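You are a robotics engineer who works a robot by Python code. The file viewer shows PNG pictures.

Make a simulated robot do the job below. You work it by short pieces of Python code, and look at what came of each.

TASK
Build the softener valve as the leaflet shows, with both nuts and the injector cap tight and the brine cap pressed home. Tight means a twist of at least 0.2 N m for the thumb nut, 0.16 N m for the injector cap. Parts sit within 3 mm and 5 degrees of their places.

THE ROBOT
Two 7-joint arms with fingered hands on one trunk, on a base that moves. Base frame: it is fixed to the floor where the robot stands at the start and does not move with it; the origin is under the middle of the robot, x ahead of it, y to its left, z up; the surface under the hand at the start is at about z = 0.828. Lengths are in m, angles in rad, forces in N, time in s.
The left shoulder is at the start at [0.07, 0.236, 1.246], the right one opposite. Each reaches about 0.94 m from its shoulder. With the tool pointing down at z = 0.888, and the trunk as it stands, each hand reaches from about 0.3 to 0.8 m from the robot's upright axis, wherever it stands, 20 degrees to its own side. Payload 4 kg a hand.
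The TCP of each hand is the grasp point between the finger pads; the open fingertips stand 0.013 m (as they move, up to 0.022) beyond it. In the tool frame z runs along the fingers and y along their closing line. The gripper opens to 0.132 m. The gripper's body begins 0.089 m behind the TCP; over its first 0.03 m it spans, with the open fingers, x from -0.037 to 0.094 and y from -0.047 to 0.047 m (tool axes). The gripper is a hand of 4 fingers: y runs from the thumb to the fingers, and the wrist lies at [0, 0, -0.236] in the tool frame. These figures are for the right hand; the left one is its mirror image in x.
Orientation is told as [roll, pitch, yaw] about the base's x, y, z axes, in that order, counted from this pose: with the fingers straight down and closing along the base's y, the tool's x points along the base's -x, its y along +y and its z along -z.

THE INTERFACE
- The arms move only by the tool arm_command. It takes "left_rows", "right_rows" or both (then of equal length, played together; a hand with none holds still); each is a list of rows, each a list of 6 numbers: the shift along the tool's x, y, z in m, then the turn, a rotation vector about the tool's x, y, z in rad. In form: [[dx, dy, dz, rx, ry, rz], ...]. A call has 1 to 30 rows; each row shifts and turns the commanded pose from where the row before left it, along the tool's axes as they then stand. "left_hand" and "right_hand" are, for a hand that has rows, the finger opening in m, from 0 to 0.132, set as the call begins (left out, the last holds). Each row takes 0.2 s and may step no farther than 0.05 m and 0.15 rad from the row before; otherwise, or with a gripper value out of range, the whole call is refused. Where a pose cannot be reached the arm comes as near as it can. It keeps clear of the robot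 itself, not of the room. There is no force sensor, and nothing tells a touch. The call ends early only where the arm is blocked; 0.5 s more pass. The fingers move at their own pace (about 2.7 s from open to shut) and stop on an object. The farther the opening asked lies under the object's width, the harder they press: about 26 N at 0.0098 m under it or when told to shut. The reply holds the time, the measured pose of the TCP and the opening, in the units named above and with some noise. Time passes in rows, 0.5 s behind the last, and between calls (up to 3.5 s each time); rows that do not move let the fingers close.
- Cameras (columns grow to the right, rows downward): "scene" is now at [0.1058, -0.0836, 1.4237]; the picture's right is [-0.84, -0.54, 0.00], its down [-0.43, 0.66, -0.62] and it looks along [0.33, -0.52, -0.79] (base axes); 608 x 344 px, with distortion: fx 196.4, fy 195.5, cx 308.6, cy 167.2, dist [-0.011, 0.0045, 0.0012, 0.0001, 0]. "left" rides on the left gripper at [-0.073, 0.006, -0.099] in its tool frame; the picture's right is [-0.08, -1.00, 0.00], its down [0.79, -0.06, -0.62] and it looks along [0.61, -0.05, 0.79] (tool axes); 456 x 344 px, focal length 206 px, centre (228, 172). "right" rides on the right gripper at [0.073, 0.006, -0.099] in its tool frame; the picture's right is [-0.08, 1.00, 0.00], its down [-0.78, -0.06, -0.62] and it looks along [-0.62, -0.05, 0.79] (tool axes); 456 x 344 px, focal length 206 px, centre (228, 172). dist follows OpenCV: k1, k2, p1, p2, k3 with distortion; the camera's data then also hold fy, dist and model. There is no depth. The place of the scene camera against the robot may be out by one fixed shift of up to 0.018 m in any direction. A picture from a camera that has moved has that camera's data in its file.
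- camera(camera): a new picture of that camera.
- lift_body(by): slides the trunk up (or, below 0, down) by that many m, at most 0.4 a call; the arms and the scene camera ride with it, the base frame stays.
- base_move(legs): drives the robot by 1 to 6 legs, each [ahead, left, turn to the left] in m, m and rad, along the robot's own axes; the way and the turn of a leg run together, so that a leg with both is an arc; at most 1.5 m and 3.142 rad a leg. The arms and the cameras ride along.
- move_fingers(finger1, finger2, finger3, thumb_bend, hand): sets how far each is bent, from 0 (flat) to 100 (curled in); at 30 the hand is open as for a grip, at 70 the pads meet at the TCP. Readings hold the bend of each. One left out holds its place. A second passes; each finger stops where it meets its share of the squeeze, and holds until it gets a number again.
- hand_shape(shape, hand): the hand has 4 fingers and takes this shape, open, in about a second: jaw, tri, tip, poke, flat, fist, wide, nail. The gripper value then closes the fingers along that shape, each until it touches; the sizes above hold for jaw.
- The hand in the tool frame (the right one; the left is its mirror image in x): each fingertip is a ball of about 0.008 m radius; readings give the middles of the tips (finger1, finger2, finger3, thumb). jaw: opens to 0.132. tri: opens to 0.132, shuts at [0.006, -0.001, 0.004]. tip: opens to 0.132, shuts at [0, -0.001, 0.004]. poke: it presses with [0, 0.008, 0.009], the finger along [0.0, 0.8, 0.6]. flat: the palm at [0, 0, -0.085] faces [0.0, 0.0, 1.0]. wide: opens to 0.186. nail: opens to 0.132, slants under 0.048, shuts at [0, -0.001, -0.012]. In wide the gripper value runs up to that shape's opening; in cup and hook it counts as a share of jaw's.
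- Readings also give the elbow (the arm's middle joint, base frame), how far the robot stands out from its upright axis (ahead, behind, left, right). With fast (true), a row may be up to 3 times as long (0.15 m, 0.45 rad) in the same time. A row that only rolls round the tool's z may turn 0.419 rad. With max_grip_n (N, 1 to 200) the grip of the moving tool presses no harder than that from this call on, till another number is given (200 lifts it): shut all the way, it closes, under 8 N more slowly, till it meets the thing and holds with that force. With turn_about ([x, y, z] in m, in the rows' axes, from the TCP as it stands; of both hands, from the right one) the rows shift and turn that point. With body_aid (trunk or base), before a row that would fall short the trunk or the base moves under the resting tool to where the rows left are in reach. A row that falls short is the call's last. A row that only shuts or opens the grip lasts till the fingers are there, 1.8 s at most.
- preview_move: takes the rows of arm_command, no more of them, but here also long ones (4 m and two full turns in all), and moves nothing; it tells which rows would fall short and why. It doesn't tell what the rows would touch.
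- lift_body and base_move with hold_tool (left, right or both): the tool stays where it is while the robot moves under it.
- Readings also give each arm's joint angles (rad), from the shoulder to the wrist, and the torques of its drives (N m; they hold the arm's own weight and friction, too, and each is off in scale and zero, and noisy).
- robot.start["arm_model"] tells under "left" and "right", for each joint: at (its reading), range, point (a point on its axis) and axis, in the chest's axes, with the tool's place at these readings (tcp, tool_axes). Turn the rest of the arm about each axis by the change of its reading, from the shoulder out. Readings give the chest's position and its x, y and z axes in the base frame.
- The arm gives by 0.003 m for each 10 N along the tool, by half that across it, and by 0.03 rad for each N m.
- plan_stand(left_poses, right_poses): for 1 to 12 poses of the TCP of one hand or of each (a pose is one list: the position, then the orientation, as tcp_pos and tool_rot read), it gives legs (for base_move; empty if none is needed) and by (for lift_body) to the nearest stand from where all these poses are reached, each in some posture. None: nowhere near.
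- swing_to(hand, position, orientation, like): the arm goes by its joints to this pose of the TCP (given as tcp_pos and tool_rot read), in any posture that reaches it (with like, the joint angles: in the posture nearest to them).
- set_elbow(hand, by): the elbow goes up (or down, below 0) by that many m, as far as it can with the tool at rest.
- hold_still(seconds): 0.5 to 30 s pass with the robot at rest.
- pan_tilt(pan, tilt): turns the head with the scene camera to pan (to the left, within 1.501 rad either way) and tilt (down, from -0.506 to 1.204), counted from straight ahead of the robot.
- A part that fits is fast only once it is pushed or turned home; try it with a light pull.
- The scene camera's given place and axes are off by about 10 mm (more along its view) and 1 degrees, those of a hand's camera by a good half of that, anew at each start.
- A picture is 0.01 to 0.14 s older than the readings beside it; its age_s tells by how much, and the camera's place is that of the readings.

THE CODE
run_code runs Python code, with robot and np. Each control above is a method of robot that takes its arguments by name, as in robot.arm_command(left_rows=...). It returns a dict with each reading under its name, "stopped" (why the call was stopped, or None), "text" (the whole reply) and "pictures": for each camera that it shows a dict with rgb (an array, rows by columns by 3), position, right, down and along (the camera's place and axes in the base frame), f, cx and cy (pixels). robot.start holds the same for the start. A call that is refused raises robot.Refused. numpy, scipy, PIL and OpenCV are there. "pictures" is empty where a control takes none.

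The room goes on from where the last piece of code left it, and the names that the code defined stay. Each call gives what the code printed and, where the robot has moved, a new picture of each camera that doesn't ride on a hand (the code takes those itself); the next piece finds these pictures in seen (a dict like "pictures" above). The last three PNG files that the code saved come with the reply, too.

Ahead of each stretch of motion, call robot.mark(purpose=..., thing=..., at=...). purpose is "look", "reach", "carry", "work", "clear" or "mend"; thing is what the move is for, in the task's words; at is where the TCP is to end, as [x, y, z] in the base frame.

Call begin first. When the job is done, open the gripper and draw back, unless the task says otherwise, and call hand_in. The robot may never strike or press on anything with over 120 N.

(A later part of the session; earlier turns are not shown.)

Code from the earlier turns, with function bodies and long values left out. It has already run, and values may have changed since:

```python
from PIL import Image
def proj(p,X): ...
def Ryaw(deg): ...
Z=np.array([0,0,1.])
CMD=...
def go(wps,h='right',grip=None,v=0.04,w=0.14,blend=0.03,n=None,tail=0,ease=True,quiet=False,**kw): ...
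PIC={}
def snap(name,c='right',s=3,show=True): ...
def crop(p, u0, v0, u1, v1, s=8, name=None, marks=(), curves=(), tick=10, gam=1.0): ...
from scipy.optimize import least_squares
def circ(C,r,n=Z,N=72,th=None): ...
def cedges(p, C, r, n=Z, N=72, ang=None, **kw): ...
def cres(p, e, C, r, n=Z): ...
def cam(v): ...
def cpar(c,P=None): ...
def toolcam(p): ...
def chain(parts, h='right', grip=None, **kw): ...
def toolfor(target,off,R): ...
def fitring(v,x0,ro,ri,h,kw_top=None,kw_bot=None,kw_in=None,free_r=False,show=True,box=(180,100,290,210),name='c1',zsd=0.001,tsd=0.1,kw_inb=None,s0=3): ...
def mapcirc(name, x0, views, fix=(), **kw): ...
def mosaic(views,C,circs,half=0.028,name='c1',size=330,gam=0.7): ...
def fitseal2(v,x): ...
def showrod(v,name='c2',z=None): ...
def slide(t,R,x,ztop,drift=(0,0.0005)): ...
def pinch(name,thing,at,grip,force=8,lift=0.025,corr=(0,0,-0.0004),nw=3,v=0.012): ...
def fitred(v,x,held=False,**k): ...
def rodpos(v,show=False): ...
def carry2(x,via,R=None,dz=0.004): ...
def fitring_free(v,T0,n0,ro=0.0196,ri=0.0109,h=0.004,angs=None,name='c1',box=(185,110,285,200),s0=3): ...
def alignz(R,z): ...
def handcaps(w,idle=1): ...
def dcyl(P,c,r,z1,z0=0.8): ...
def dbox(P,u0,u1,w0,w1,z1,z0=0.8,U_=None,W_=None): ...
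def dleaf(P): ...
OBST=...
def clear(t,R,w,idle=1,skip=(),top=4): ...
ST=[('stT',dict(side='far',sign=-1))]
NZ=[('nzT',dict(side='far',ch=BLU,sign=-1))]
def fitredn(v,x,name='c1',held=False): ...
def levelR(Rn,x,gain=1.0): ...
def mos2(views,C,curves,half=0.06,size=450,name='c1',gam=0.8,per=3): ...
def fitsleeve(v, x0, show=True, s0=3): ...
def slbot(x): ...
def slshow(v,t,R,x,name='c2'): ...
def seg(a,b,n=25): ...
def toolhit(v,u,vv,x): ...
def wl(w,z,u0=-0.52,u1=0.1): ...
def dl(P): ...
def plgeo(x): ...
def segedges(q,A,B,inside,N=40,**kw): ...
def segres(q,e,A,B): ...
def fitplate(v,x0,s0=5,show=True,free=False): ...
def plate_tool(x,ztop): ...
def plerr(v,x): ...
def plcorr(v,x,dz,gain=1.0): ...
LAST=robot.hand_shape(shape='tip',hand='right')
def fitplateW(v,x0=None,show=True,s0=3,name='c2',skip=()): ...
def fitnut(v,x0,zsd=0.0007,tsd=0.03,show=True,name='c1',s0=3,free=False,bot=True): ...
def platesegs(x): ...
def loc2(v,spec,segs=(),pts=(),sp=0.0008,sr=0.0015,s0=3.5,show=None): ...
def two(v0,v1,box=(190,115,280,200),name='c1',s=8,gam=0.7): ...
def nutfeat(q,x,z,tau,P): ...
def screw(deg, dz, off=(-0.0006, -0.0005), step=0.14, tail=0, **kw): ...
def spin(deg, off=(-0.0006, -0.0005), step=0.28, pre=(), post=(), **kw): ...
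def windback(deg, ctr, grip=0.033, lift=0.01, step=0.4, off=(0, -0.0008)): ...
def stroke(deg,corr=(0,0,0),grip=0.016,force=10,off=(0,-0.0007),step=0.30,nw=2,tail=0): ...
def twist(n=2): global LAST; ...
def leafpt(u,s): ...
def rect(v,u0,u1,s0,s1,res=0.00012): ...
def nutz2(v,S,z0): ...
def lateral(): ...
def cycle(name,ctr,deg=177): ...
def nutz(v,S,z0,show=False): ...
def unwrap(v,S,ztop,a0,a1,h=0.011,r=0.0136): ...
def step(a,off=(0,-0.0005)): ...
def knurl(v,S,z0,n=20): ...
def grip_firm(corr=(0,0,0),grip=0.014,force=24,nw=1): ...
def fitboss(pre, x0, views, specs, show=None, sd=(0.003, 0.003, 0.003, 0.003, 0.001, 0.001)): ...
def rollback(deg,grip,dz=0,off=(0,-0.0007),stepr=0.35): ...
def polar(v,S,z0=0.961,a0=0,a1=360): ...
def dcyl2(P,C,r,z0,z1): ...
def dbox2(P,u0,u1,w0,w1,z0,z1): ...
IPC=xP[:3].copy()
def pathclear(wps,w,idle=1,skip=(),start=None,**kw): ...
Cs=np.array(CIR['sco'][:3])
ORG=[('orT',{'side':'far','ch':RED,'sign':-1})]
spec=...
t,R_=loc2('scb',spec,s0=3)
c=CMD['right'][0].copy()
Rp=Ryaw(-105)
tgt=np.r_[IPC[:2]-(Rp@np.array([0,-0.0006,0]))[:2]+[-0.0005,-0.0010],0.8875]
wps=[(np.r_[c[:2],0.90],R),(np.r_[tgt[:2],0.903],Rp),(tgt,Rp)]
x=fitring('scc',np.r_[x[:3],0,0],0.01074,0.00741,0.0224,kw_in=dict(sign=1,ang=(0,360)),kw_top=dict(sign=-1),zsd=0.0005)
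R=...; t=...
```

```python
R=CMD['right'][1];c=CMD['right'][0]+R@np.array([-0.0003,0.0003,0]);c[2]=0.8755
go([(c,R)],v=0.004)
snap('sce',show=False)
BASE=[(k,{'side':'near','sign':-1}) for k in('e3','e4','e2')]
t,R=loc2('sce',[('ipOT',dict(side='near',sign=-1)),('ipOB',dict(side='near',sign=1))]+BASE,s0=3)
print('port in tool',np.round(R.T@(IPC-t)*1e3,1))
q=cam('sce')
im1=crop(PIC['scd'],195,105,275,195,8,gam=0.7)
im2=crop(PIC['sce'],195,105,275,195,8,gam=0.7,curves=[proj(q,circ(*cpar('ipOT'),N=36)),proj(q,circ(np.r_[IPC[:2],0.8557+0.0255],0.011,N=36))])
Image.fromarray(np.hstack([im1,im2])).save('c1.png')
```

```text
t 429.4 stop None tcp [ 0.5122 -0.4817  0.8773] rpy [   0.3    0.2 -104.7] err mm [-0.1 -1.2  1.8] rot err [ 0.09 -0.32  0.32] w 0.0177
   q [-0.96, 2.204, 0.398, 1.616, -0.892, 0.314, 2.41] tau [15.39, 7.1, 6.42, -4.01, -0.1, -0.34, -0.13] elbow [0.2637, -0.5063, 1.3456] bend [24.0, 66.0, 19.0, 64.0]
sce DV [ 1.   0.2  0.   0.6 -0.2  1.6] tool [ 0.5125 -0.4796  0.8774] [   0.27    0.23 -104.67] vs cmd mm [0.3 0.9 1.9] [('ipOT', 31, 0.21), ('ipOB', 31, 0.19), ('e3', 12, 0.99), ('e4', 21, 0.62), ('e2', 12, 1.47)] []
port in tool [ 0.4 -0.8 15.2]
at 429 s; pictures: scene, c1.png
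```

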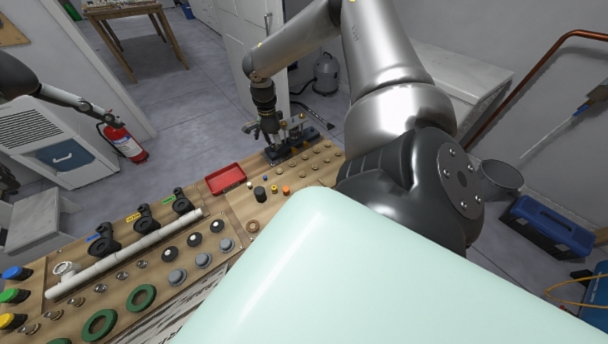

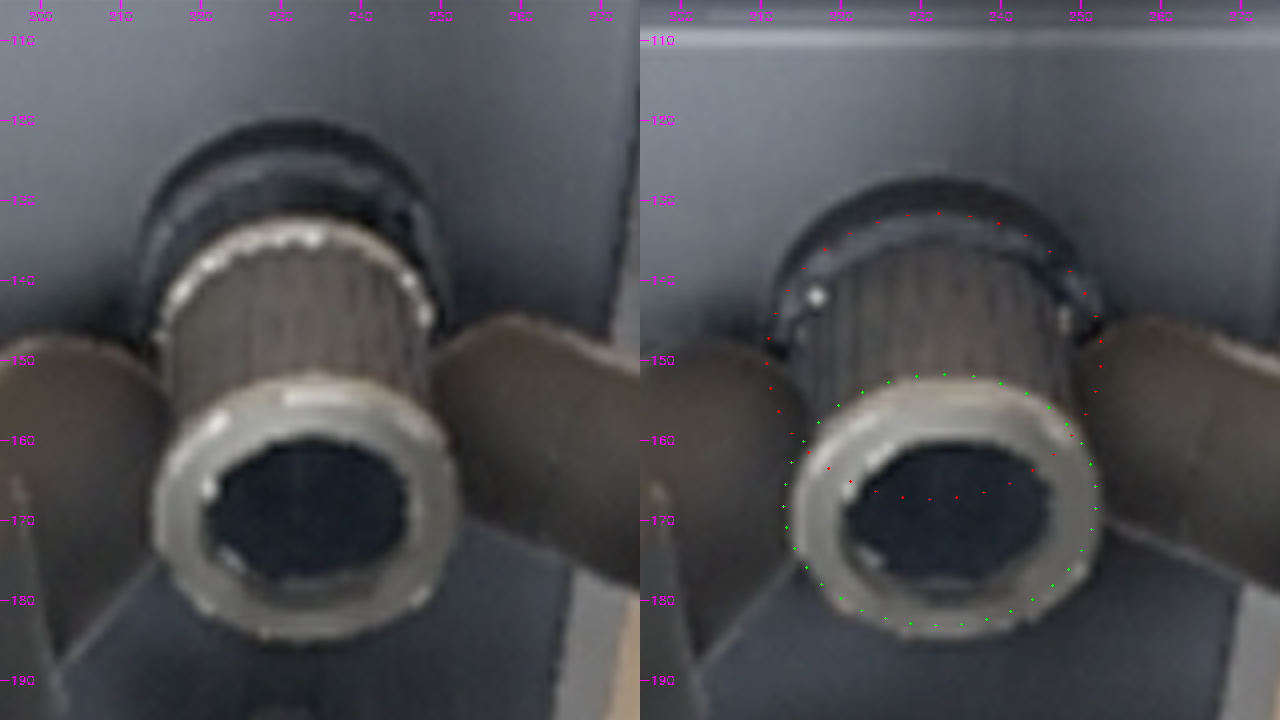

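```python
R=CMD['right'][1];c=CMD['right'][0]-Z*0.002
go([(c,R)],v=0.002)
snap('scf',show=False)
t,R=loc2('scf',[('ipOT',dict(side='near',sign=-1)),('ipOB',dict(side='near',sign=1))]+BASE,s0=3)
print('port in tool',np.round(R.T@(IPC-t)*1e3,1))
q=cam('scf')
im1=crop(PIC['sce'],195,105,275,195,8,gam=0.7)
im2=crop(PIC['scf'],195,105,275,195,8,gam=0.7,curves=[proj(q,circ(*cpar('ipOT'),N=36)),proj(q,circ(np.r_[IPC[:2],0.8557+0.0255],0.011,N=36))])
Image.fromarray(np.hstack([im1,im2])).save('c1.png')
```

```text
t 430.0 stop None tcp [ 0.5122 -0.4817  0.8768] rpy [   0.3    0.2 -104.7] err mm [-0.1 -1.2  3.3] rot err [ 0.09 -0.32  0.32] w 0.0181
   q [-0.962, 2.204, 0.398, 1.616, -0.89, 0.314, 2.41] tau [15.22, 6.8, 5.71, -3.28, -0.21, -0.42, -0.15] elbow [0.2637, -0.5063, 1.3456] bend [24.0, 66.0, 19.0, 64.0]
scf DV [ 0.9  0.3 -0.2  1.  -0.5  2.4] tool [ 0.5125 -0.4795  0.8766] [   0.3     0.27 -104.64] vs cmd mm [0.3 1.  3.1] [('ipOT', 30, 0.21), ('ipOB', 32, 0.11), ('e3', 12, 0.8), ('e4', 22, 0.86), ('e2', 12, 0.9)] []
port in tool [ 0.3 -0.7 14.4]
at 430 s; pictures: scene, c1.png
```

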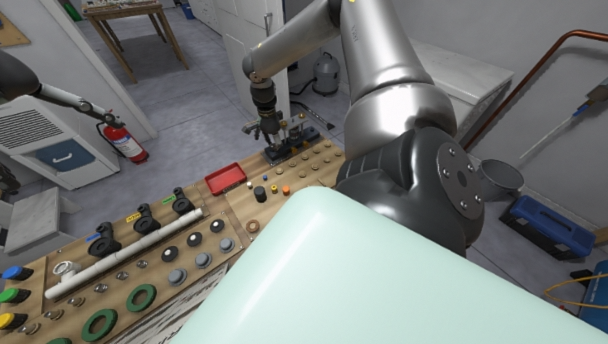

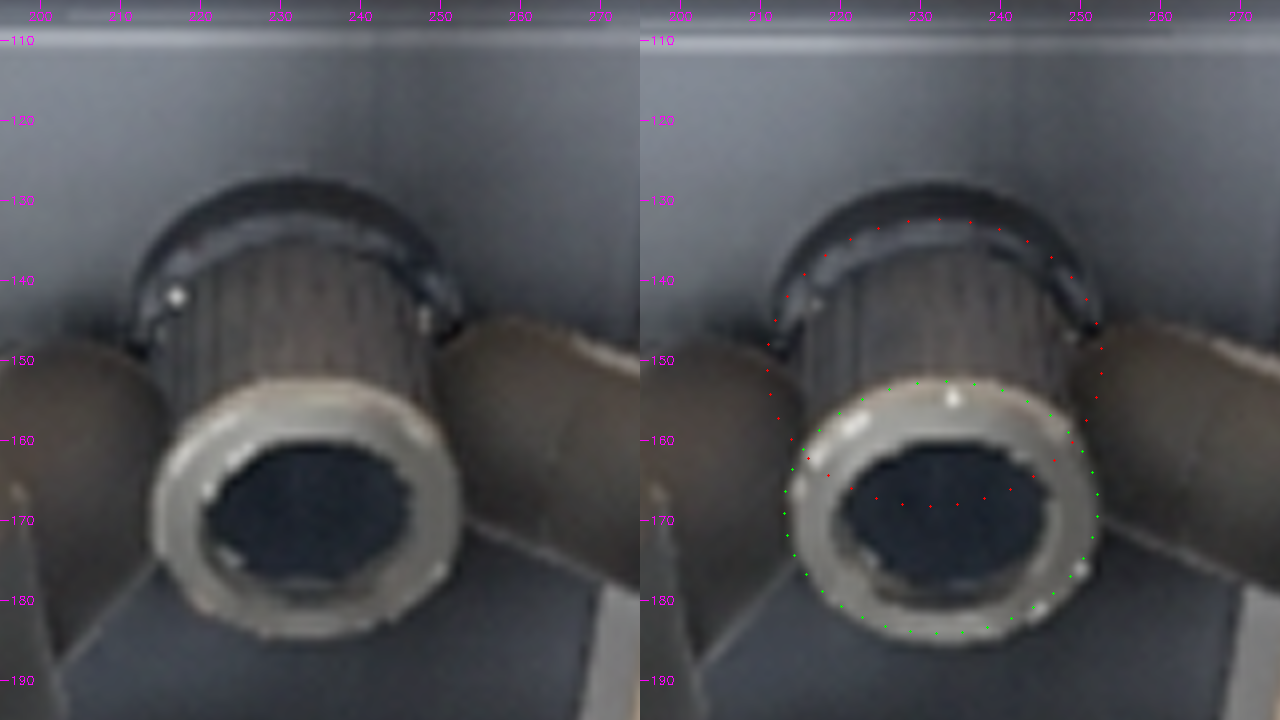

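```python
del OBST['screen'];OBST['inj']=lambda P:dcyl(P,IPC,0.0112,0.8815)
YEL=[0.5,0.5,-1]
x1=mapcirc('tho',[0.3959,-0.3398,0.8546,0.009],[('sca',dict(ch=YEL,sign=-1)),('sla',dict(side='far',sign=-1)),('slb',dict(side='far',sign=-1)),('z0',dict(side='far',sign=-1)),('nB1',dict(side='far',sign=-1))])
x2=mapcirc('thi',[0.3959,-0.3398,0.8546,0.0042],['sca','sla','slb','z0','nB1'],sign=1)
Ct=x2[:3].copy()
cs=[circ(Ct,0.009,N=40),circ(Ct-Z*0.008,0.009,N=40),circ(np.r_[Ct[:2],0.834],0.0065,N=40)]
mosaic(['sca','sla','slb','pla','z0','nB1','nbd','s4a'],np.r_[Ct[:2],0.845],cs,half=0.022,name='c2')
for yaw in(-110,-115,-120): print(yaw,clear(np.r_[Ct[:2],0.854],Ryaw(yaw),0.028,1,skip=('throat',),top=2),clear(np.r_[Ct[:2],0.854],Ryaw(yaw),0.014,25,skip=('throat',),top=2))
```

```text
tho [ 0.3956 -0.3398  0.8547  0.0094] [('sca', 72, 0.11), ('sla', 30, 0.3), ('slb', 34, 0.29), ('z0', 34, 0.16), ('nB1', 33, 0.1)]
thi [ 0.3957 -0.3393  0.8543  0.0041] [('sca', 47, 0.78), ('sla', 72, 0.14), ('slb', 72, 0.23), ('z0', 72, 0.5), ('nB1', 72, 0.3)]
-110 [(6.5, 'orange', 'th'), (22.3, 'nozzle', 'f2')] [(7.5, 'orange', 'th'), (11.9, 'nozzle', 'f1')]
-115 [(8.9, 'orange', 'th'), (22.6, 'nozzle', 'f2')] [(7.5, 'nozzle', 'f1'), (9.4, 'orange', 'th')]
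-120 [(11.2, 'orange', 'th'), (23.3, 'nozzle', 'f2')] [(4.3, 'nozzle', 'f1'), (11.2, 'orange', 'th')]
at 430 s; pictures: c2.png
```

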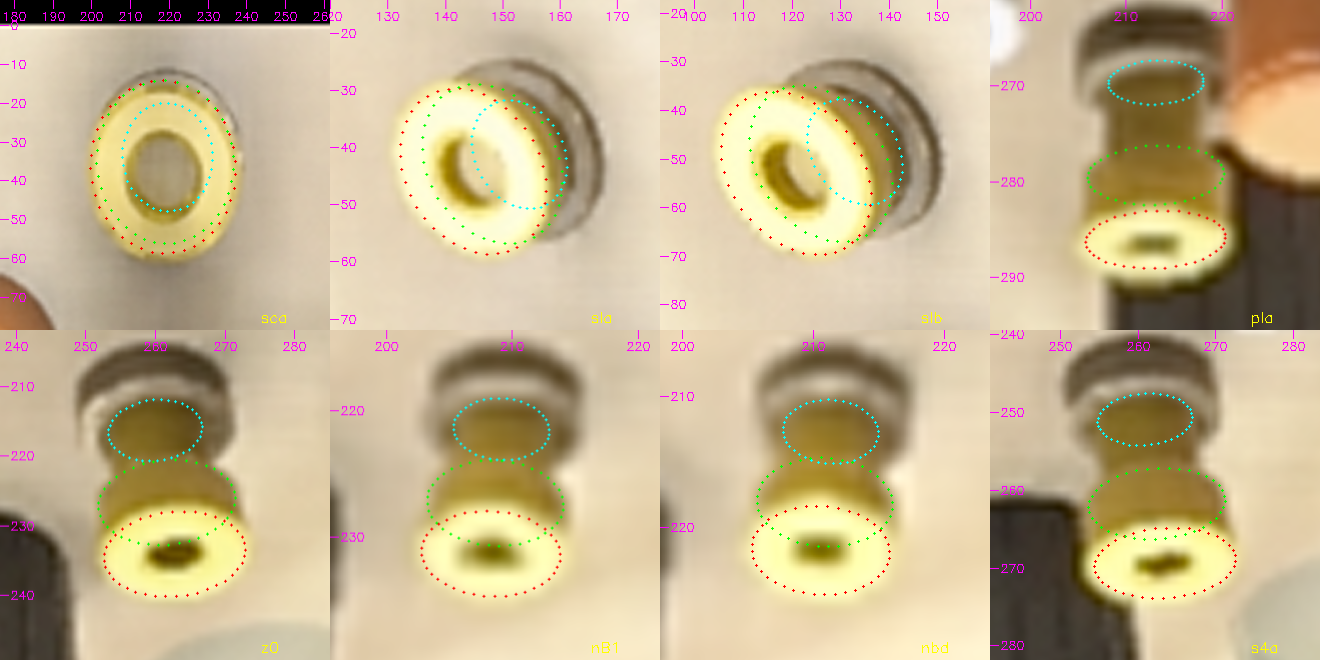

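```python
Ct=np.array([0.3956,-0.3397,0.8547]);Rt=Ryaw(-114)
c=CMD['right'][0].copy();R=CMD['right'][1]
hov=np.r_[Ct[:2]-(Rt@np.array([0,-0.0006,0]))[:2]+[-0.0005,-0.0009],0.874]
wps=[(np.r_[c[:2],0.912],R),(np.r_[hov[:2],0.905],Rt),(hov,Rt)]
print(pathclear(wps,0.030,1,skip=('inj',),blend=0.02));print(pathclear(wps[1:],0.030,1,start=list(wps[0]),blend=0.02))
robot.mark(purpose='reach',thing='injector throat',at=[float(hov[0]),float(hov[1]),0.854])
chain([('wait',1),(wps,dict(v=0.028,blend=0.02))],grip=0.030)
snap('tha',show=True)
THR=[('tho',dict(ch=YEL,sign=-1,side='far'))]
spec=THR+ORG+NZ+ST+[(k,{'side':'near','sign':-1}) for k in('e4','e5','pg2o')]
t,R=loc2('tha',spec,s0=3,show=(100,0,400,260));print('throat in tool',np.round(R.T@(Ct-t)*1e3,1))
```

```text
[('body', (8.3, 'f2', [0.512, -0.481, 0.878])), ('nutB', (11.8, 'palm', [0.512, -0.481, 0.878])), ('throat', (11.8, 'th', [0.396, -0.341, 0.874])), ('orange', (12.8, 'th', [0.396, -0.341, 0.874]))]
[('throat', (11.8, 'th', [0.396, -0.341, 0.874])), ('orange', (12.8, 'th', [0.396, -0.341, 0.874])), ('inj', (16.6, 'f2', [0.494, -0.459, 0.911])), ('black', (28.7, 'th', [0.396, -0.341, 0.885]))]
t 433.5 stop None tcp [ 0.3932 -0.3423  0.875 ] rpy [  -0.2    0.4 -113.7] err mm [-2.4 -1.5  1. ] rot err [ 0.44 -0.01  0.27] w 0.0306
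   q [-0.878, 2.142, 0.454, 2.22, -0.956, -0.002, 3.002] tau [11.79, 6.46, 6.77, -0.91, 0.1, -0.08, -0.09] elbow [0.2394, -0.5211, 1.3519] bend [2.0, 61.0, 1.0, 61.0]
tha DV [ 0.7  0.4 -0.3  2.2  0.2  0.1] tool [ 0.3941 -0.3402  0.8746] [  -0.12    0.48 -113.76] vs cmd mm [-1.5  0.6  0.6] [('tho', 33, 0.51), ('orT', 21, 0.21), ('nzT', 32, 0.3), ('stT', 21, 0.23), ('e4', 8, 0.45), ('pg2o', 33, 0.1)] []
throat in tool [ 0.9  1.2 19.9]
at 434 s; pictures: scene, tha.png, c1.png
```

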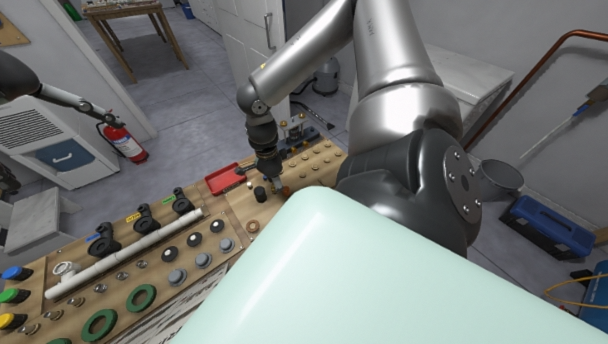

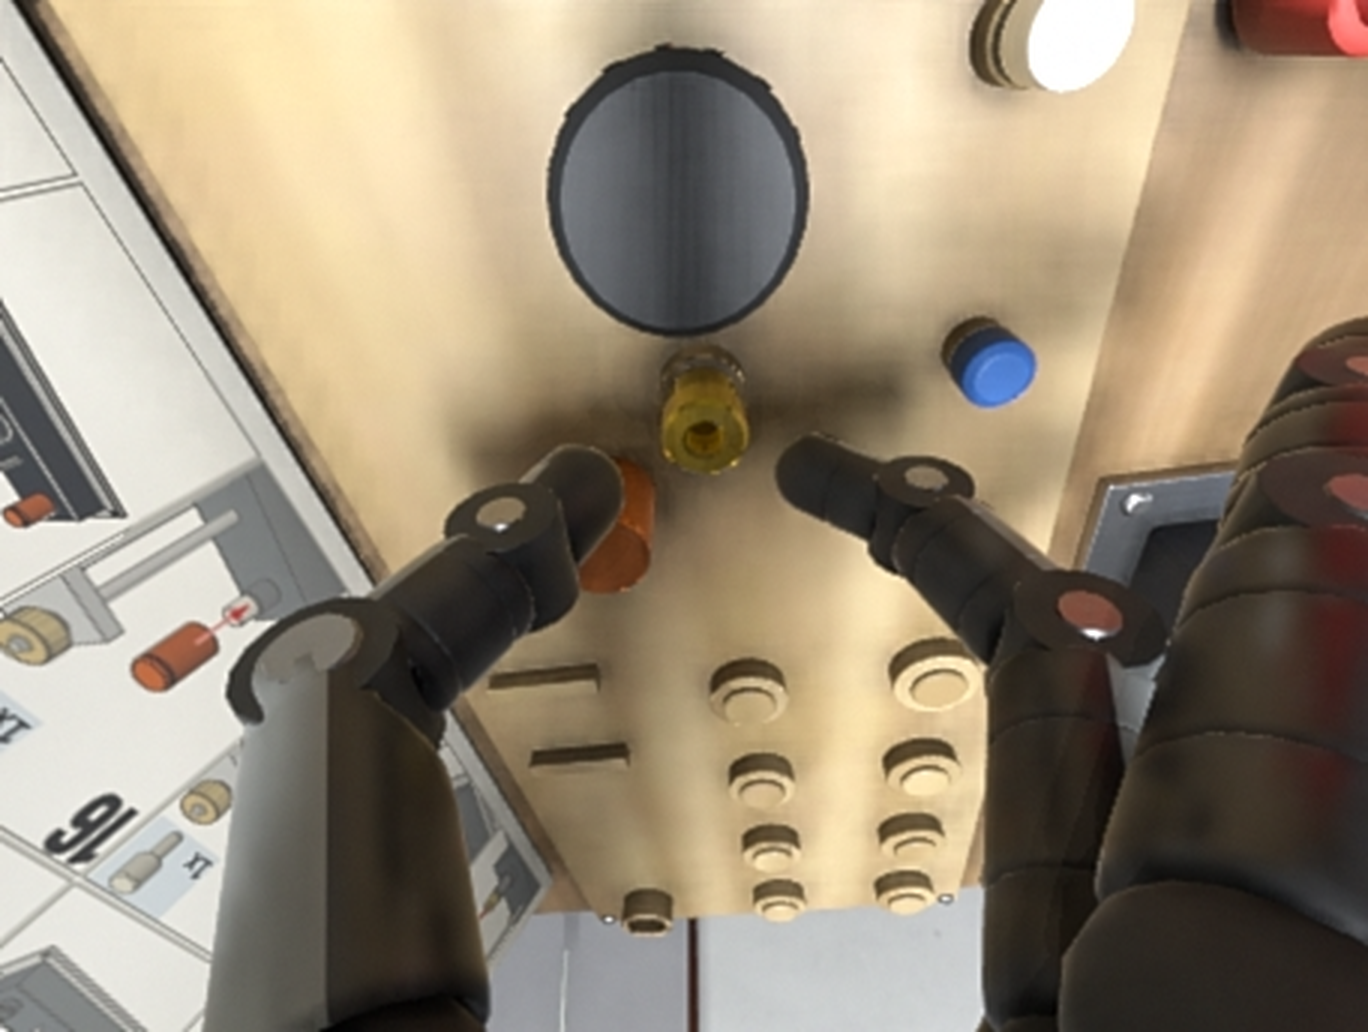

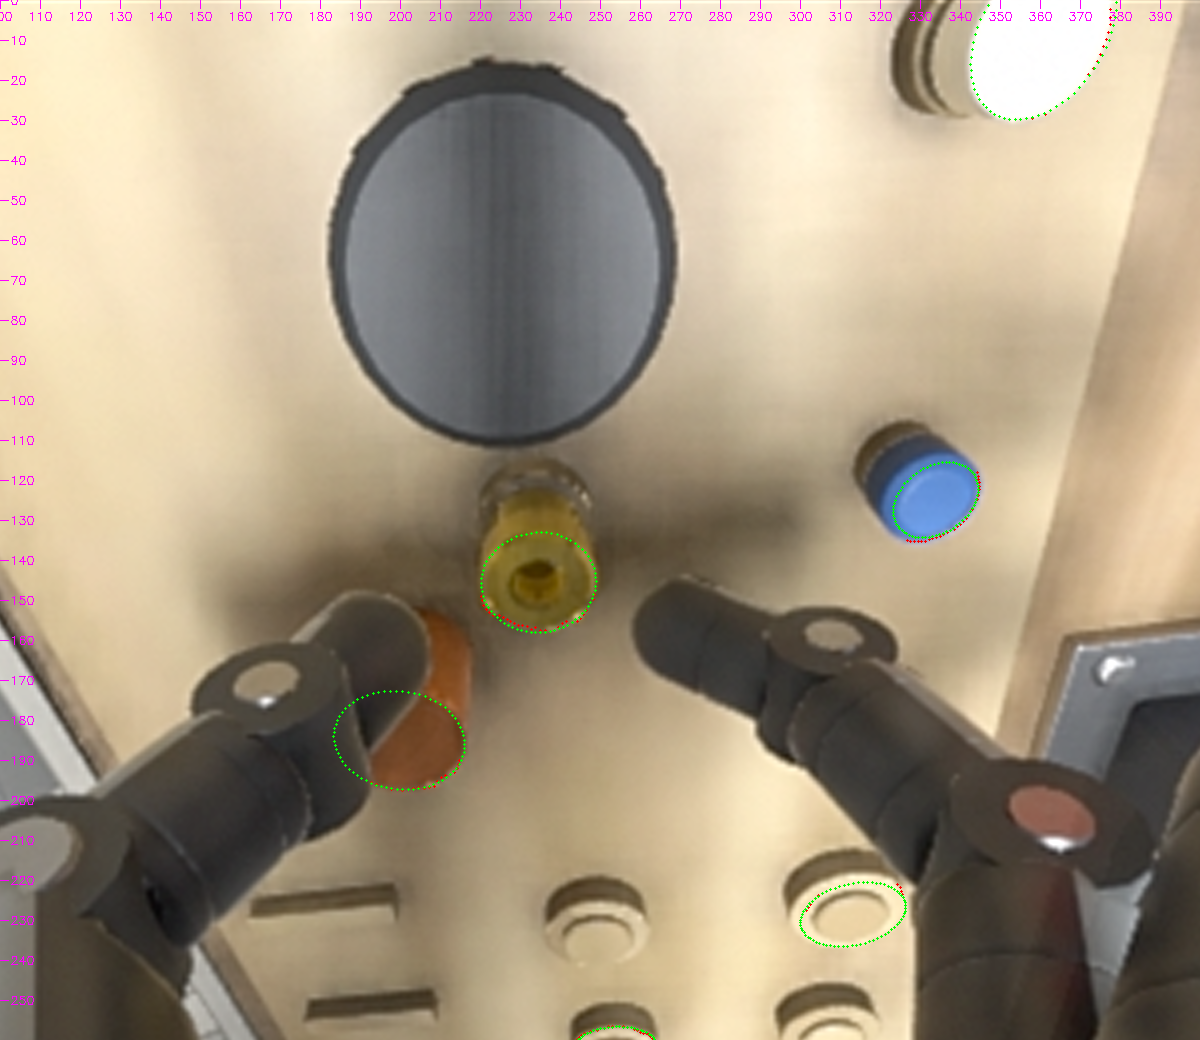

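```python
Rt=Ryaw(-111);c=CMD['right'][0]+R@np.array([0.0008,0.0011,0]);c[2]=0.8536
go([(c,Rt)],v=0.012,grip=0.026)
snap('thb',show=False);spec=THR+ORG+NZ+ST+[(k,{'side':'near','sign':-1}) for k in('e4','pg2o')]
t,R=loc2('thb',spec,s0=3);print('throat in tool',np.round(R.T@(Ct-t)*1e3,1))
x=fitring('thb',np.r_[R.T@(Ct-t),0,0],0.0094,0.0045,0.008,kw_in=dict(sign=1,ang=(185,355)),kw_top=dict(sign=-1,ch=YEL),kw_bot=dict(ch=YEL),free_r=True,zsd=0.0003,tsd=0.01)
```

```text
t 434.6 stop None tcp [ 0.3955 -0.3398  0.8563] rpy [  -0.1    0.2 -110.6] err mm [-1.5  0.8  2.7] rot err [ 0.23 -0.03  0.36] w 0.0266
   q [-0.946, 2.169, 0.454, 2.187, -0.908, -0.031, 2.941] tau [13.19, 5.74, 6.37, -0.17, -0.01, -0.07, -0.05] elbow [0.2581, -0.5152, 1.3444] bend [2.0, 62.0, 0.0, 62.0]
thb DV [ 0.2  0.7  0.5  4.4  0.5 -0.5] tool [ 0.3969 -0.3394  0.8553] [  -0.29    0.44 -110.59] vs cmd mm [-0.1  1.2  1.7] [('tho', 34, 0.62), ('orT', 26, 0.12), ('nzT', 32, 0.57), ('stT', 33, 0.21), ('e4', 9, 0.68), ('pg2o', 33, 0.18)] []
throat in tool [-0.8 -1.1  0.6]
thb held top [ 0.19 -1.19  0.56] tilt deg [-3.4 -0.2] ro,ri,h [9.55 3.34 8.14] n [28, 7, 33, 0] med 0.33
at 435 s; pictures: scene, c1.png
```

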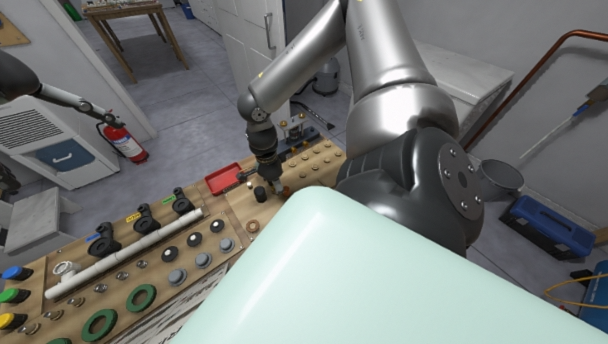

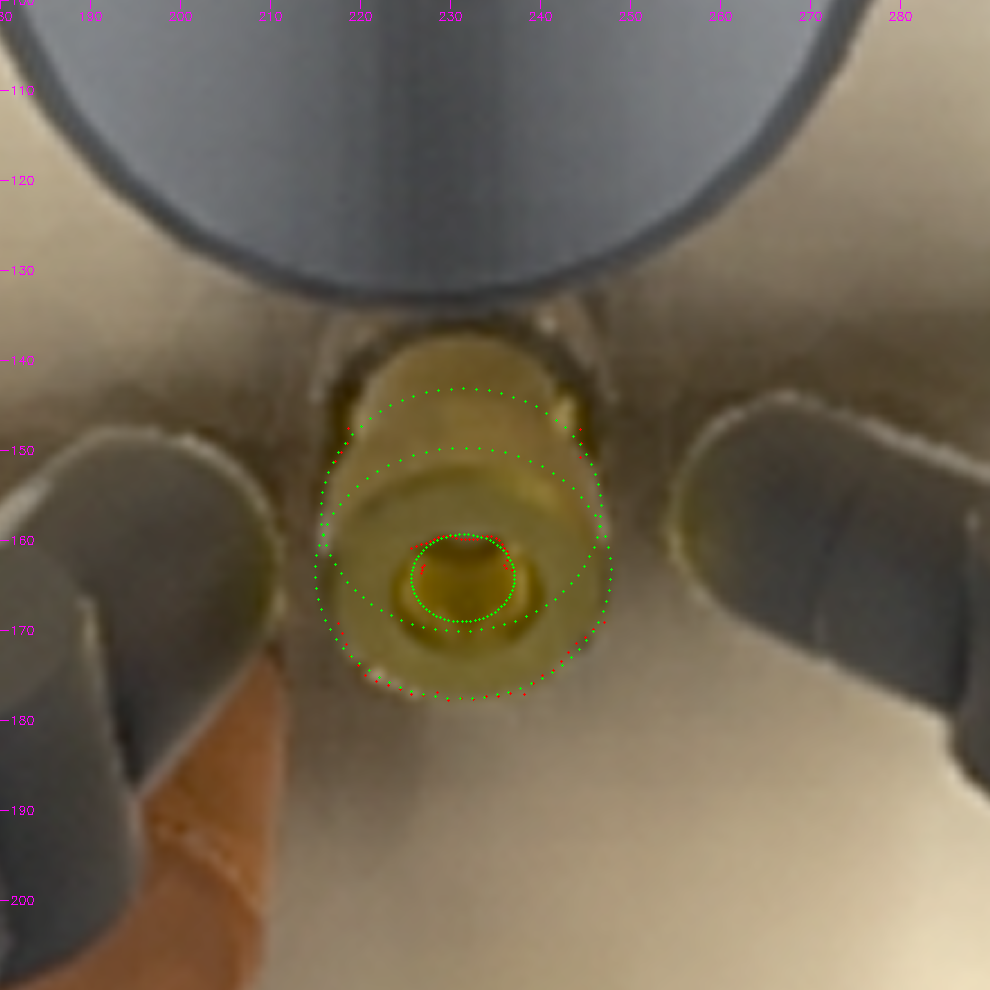

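```python
R=CMD['right'][1]
pinch('th','injector throat',[0.512,-0.479,0.889],0.008,force=6,lift=0.03,corr=R@np.array([-0.0004,-0.0005,0.0016]),nw=3,v=0.012)
two('thb','thc',box=(195,115,270,195))
```

```text
t 436.7 stop None tcp [ 0.395  -0.3408  0.8849] rpy [  -0.1    0.2 -110.8] err mm [-1.4 -0.1  2.9] rot err [0.25 0.03 0.25] w 0.0159
   q [-0.852, 2.15, 0.454, 2.224, -0.967, 0.021, 2.957] tau [12.21, 7.19, 7.36, -1.03, 0.08, 0.08, -0.11] elbow [0.2421, -0.519, 1.3581] bend [16.0, 66.0, 11.0, 65.0]
[[0.0229, 0.0895, -0.0033], [0.0002, 0.0141, 0.0049], [-0.0227, 0.093, -0.0042], [0.0005, -0.0169, 0.0031]]
at 437 s; pictures: scene, c1.png
```

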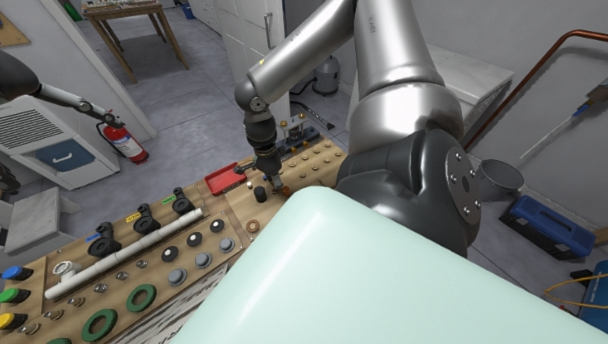

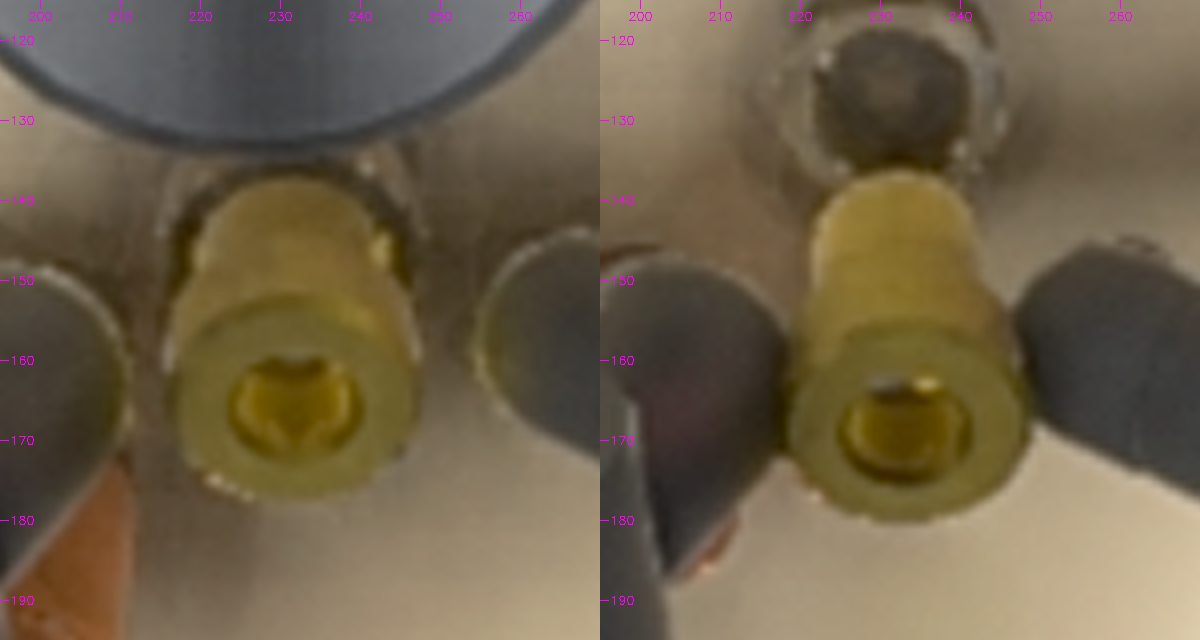

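```python
def fitpin(v,T0,circles,zsd=0.0005,tsd=0.15,box=(195,115,270,195),name='c1',s0=3,show=True,q=None,tilt0=(0,0)):
    # circles: (depth below top, r, kw); returns top centre and axis in the tool frame
    q=q or toolcam(PIC[v]);x=np.r_[T0,tilt0];xi=x.copy()
    def un(x): a=np.array([x[3],x[4],1.]);return x[:3],a/np.linalg.norm(a)
    for it in range(4):
        T,a=un(x);s=[s0,min(2,s0),1.3,1.3][it]
        E=[cedges(q,T+a*h,r,a,search=s,**kw) for h,r,kw in circles]
        def f(x):
            T,a=un(x);return np.concatenate([cres(q,e,T+a*h,r,a) for e,(h,r,kw) in zip(E,circles) if len(e)]+[[(x[2]-xi[2])/zsd*.3*3,x[3]/tsd*.3,x[4]/tsd*.3]])
        x=least_squares(f,x,loss='soft_l1',f_scale=0.3,x_scale=0.001).x
    T,a=un(x);L=max(c[0] for c in circles)
    print(v,'top',np.round(T*1e3,2),'tilt',np.round(np.degrees(a[:2]),1),'bottom',np.round((T+a*L)*1e3,2),[(len(e),round(float(np.median(cres(q,e,T+a*h,r,a))),2),round(float(np.median(np.abs(cres(q,e,T+a*h,r,a)))),2)) for e,(h,r,kw) in zip(E,circles) if len(e)])
    if show: crop(PIC[v],*box,10,name,gam=0.7,curves=[np.concatenate(E),np.concatenate([proj(q,circ(T+a*h,r,a)) for h,r,kw in circles])])
    return T,a
THC=[(0.0007,0.0091,dict(ang=(10,170),ch=YEL,sign=-1)),(0.0,0.0048,dict(ang=(0,180),sign=1)),(0.0265,0.0063,dict(ang=(200,340),ch=YEL,sign=-1))]
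T,a=fitpin('thc',[-0.0005,-0.0005,-0.0013],THC,s0=3)
fitpin('thb',[-0.0005,-0.001,0.0003],THC[:2],s0=3,name='c2',tsd=0.005)
```

```text
thc top [-2.51 -0.36 -1.31] tilt [3.1 0.1] bottom [-1.06 -0.3  25.15] [(9, -0.61, 0.92), (36, 0.02, 0.09), (29, 0.09, 0.2)]
thb top [-1.33 -1.1   0.31] tilt [ 0.2 -0.2] bottom [-1.33 -1.1   1.01] [(34, -0.2, 0.4), (37, 0.1, 0.1)]
at 437 s; pictures: c1.png, c2.png
```

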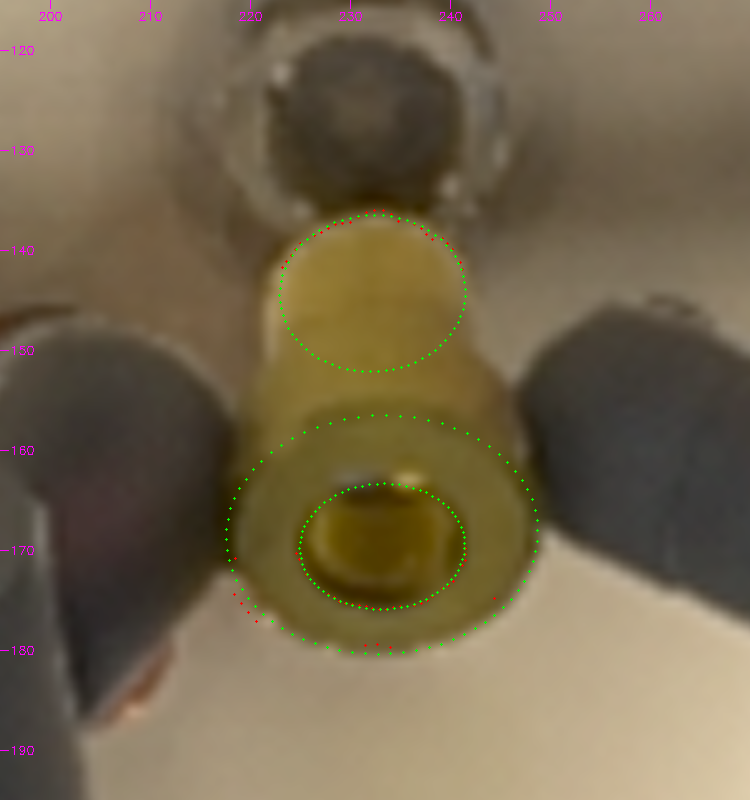

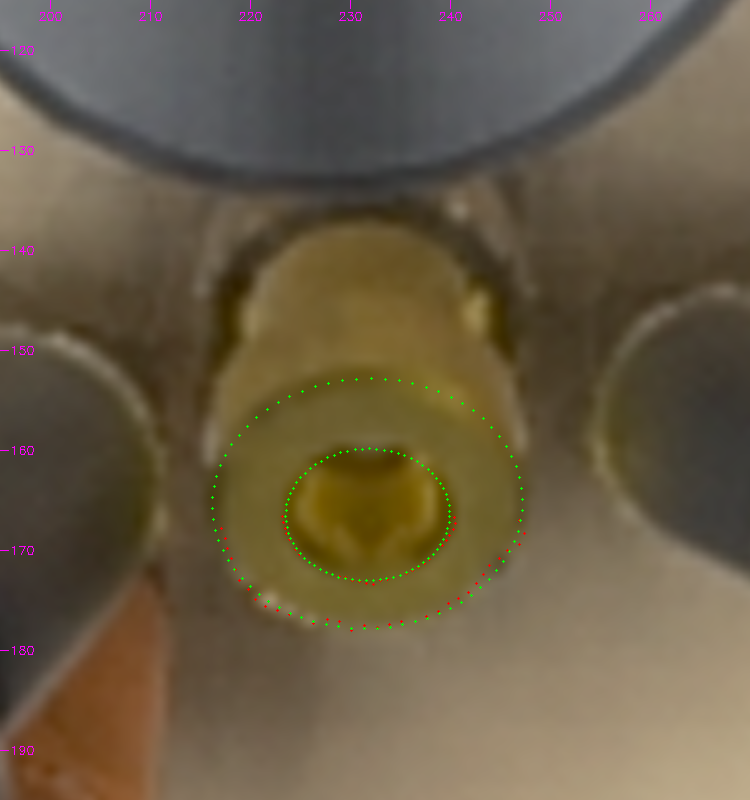

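```python
Rp=levelR(Ryaw(-105),np.r_[T,a[:2]/a[2]]);B=T+a*0.0272
SCT=np.r_[IPC[:2],0.8814]
tgt=toolfor(SCT+Z*0.004,B,Rp)-np.array([0.0004,0.0010,0.0018])
c=CMD['right'][0].copy();R=CMD['right'][1]
wps=[(np.r_[c[:2],0.915],R),(np.r_[tgt[:2],0.926],Rp),(tgt,Rp)]
print(tgt,pathclear(wps,0.016,25,skip=('throat',),blend=0.02))
go(wps,v=0.03,blend=0.02)
snap('thd',show=False)
IPN=[('ipOT',dict(side='near',sign=-1)),('ipOB',dict(side='near',sign=1))]
t,R=loc2('thd',IPN+BASE,s0=3)
print('screen top in tool',np.round(R.T@(SCT-t)*1e3,1),'port',np.round(R.T@(IPC-t)*1e3,1))
T2,a2=fitpin('thd',T,THC,s0=2,show=False,tilt0=a[:2])
q=cam('thd')
crop(PIC['thd'],195,100,275,195,10,'c1',gam=0.7,curves=[proj(q,circ(*cpar('ipOT'),N=36)),proj(q,circ(SCT,0.011,N=36)),proj(q,circ(SCT,0.0074,N=36))])
```

```text
[ 0.5126 -0.4778  0.9094] [('inj', (15.4, 'f2', [0.513, -0.478, 0.909])), ('orange', (22.9, 'th', [0.396, -0.341, 0.887])), ('black', (26.7, 'th', [0.396, -0.341, 0.887])), ('plate', (31.5, 'th', [0.512, -0.478, 0.92]))]
t 439.0 stop None tcp [ 0.5129 -0.4777  0.9111] rpy [  -0.1   -3.  -104.7] err mm [0.3 0.1 1.7] rot err [ 0.06 -0.1   0.26] w 0.0138
   q [-0.89, 2.241, 0.401, 1.649, -0.983, 0.319, 2.436] tau [16.36, 7.53, 7.22, -3.61, -0.08, -0.11, 0.01] elbow [0.2653, -0.4994, 1.3664] bend [14.0, 65.0, 12.0, 65.0]
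thd DV [-0.6 -0.6 -0.6  0.8 -0.8 -1.8] tool [ 0.5129 -0.4774  0.909 ] [   0.06   -3.   -104.97] vs cmd mm [ 0.4  0.4 -0.4] [('ipOT', 25, 0.32), ('ipOB', 33, 0.12), ('e3', 20, 0.4), ('e4', 17, 0.72)] []
screen top in tool [-0.4 -0.5 27.6] port [ 0.6 -0.5 46.8]
thd top [-2.19 -0.14 -1.34] tilt [ 2.4 -2. ] bottom [-1.08 -1.07 25.12] [(34, 0.05, 0.2), (36, -0.0, 0.09), (29, 0.09, 0.1)]
at 439 s; pictures: scene, c1.png
```

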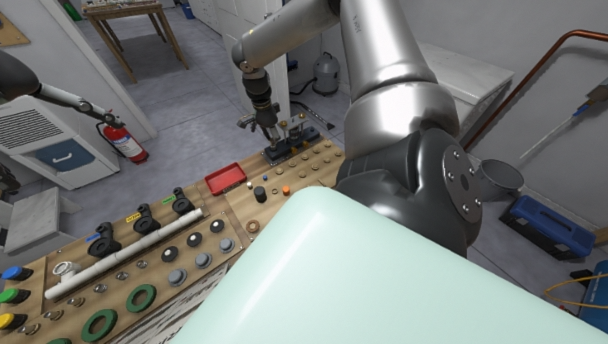

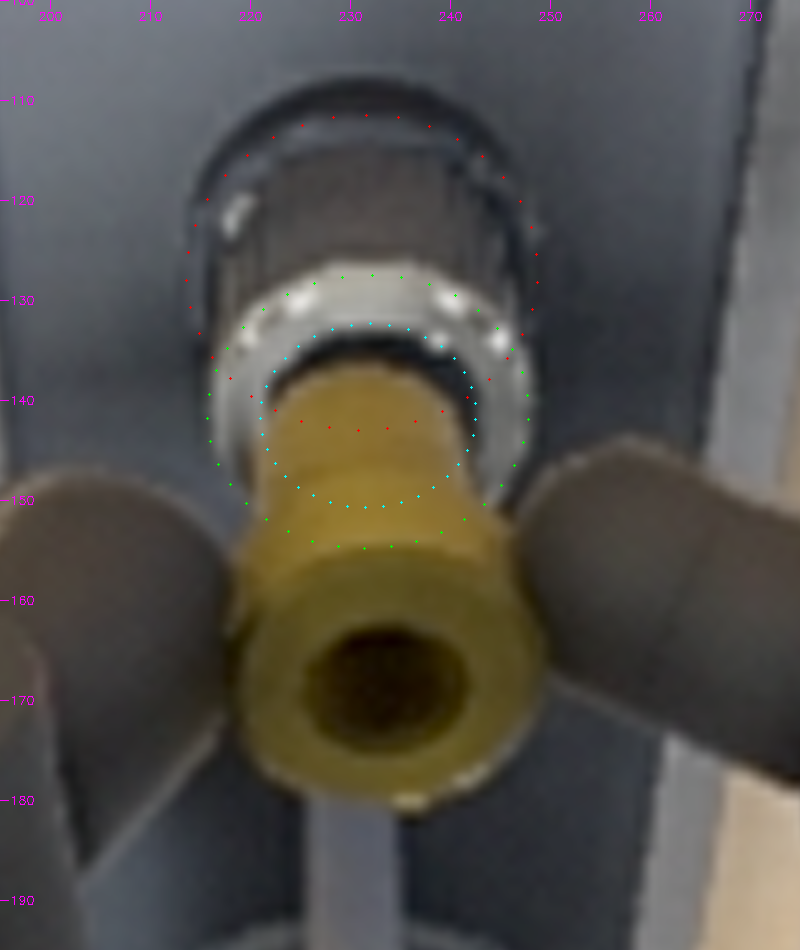

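```python
p0,R0=CMD['right'];B=T2+a2*0.0272
Rp=levelR(Ryaw(-105),np.r_[T2,0.048,-0.03])
tip=p0+R0@B+R0@np.array([0.00055,0.0008,0])
p1=toolfor(tip,B,Rp)
chain([([(p1,Rp)],dict(v=0.004,w=0.05)),([(p1-Z*0.009,Rp)],dict(v=0.003))])
snap('the',show=False);t,R=loc2('the',IPN+BASE,s0=3)
print('screen top in tool',np.round(R.T@(SCT-t)*1e3,1))
T3,a3=fitpin('the',T2,THC[:2],s0=2,show=False,tilt0=a2[:2])
two('thd','the',box=(195,105,270,195))
```

```text
t 447.5 stop None tcp [ 0.517  -0.5095  0.923 ] rpy [  -3.8   -3.7 -157.4] err mm [  3.5 -28.6  22.6] rot err [  1.11   4.15 -52.55] w 0.0152
   q [-1.162, 2.114, 0.869, 1.349, -1.347, 0.332, 3.018] tau [16.94, 5.01, 7.9, -2.58, -0.13, 0.02, -0.11] elbow [0.2625, -0.5226, 1.3087] bend [14.0, 66.0, 12.0, 65.0]
the DV [-0.9  0.1 -1.8  0.1 -1.4  0.7] tool [ 0.5181 -0.5093  0.9215] [  0.47   3.6  -52.59] vs cmd mm [  4.5 -28.4  21.2] [('ipOT', 28, 0.3), ('ipOB', 34, 0.29), ('e3', 34, 0.19), ('e4', 21, 0.61), ('e2', 8, 0.31)] []
screen top in tool [  8.5 -27.6  41.6]
the top [-1.99 -1.62 -1.31] tilt [ 8.8 29.5] bottom [-1.88 -1.26 -0.72] [(10, -0.15, 0.29), (31, 0.06, 0.29)]
at 448 s; pictures: scene, c1.png
```

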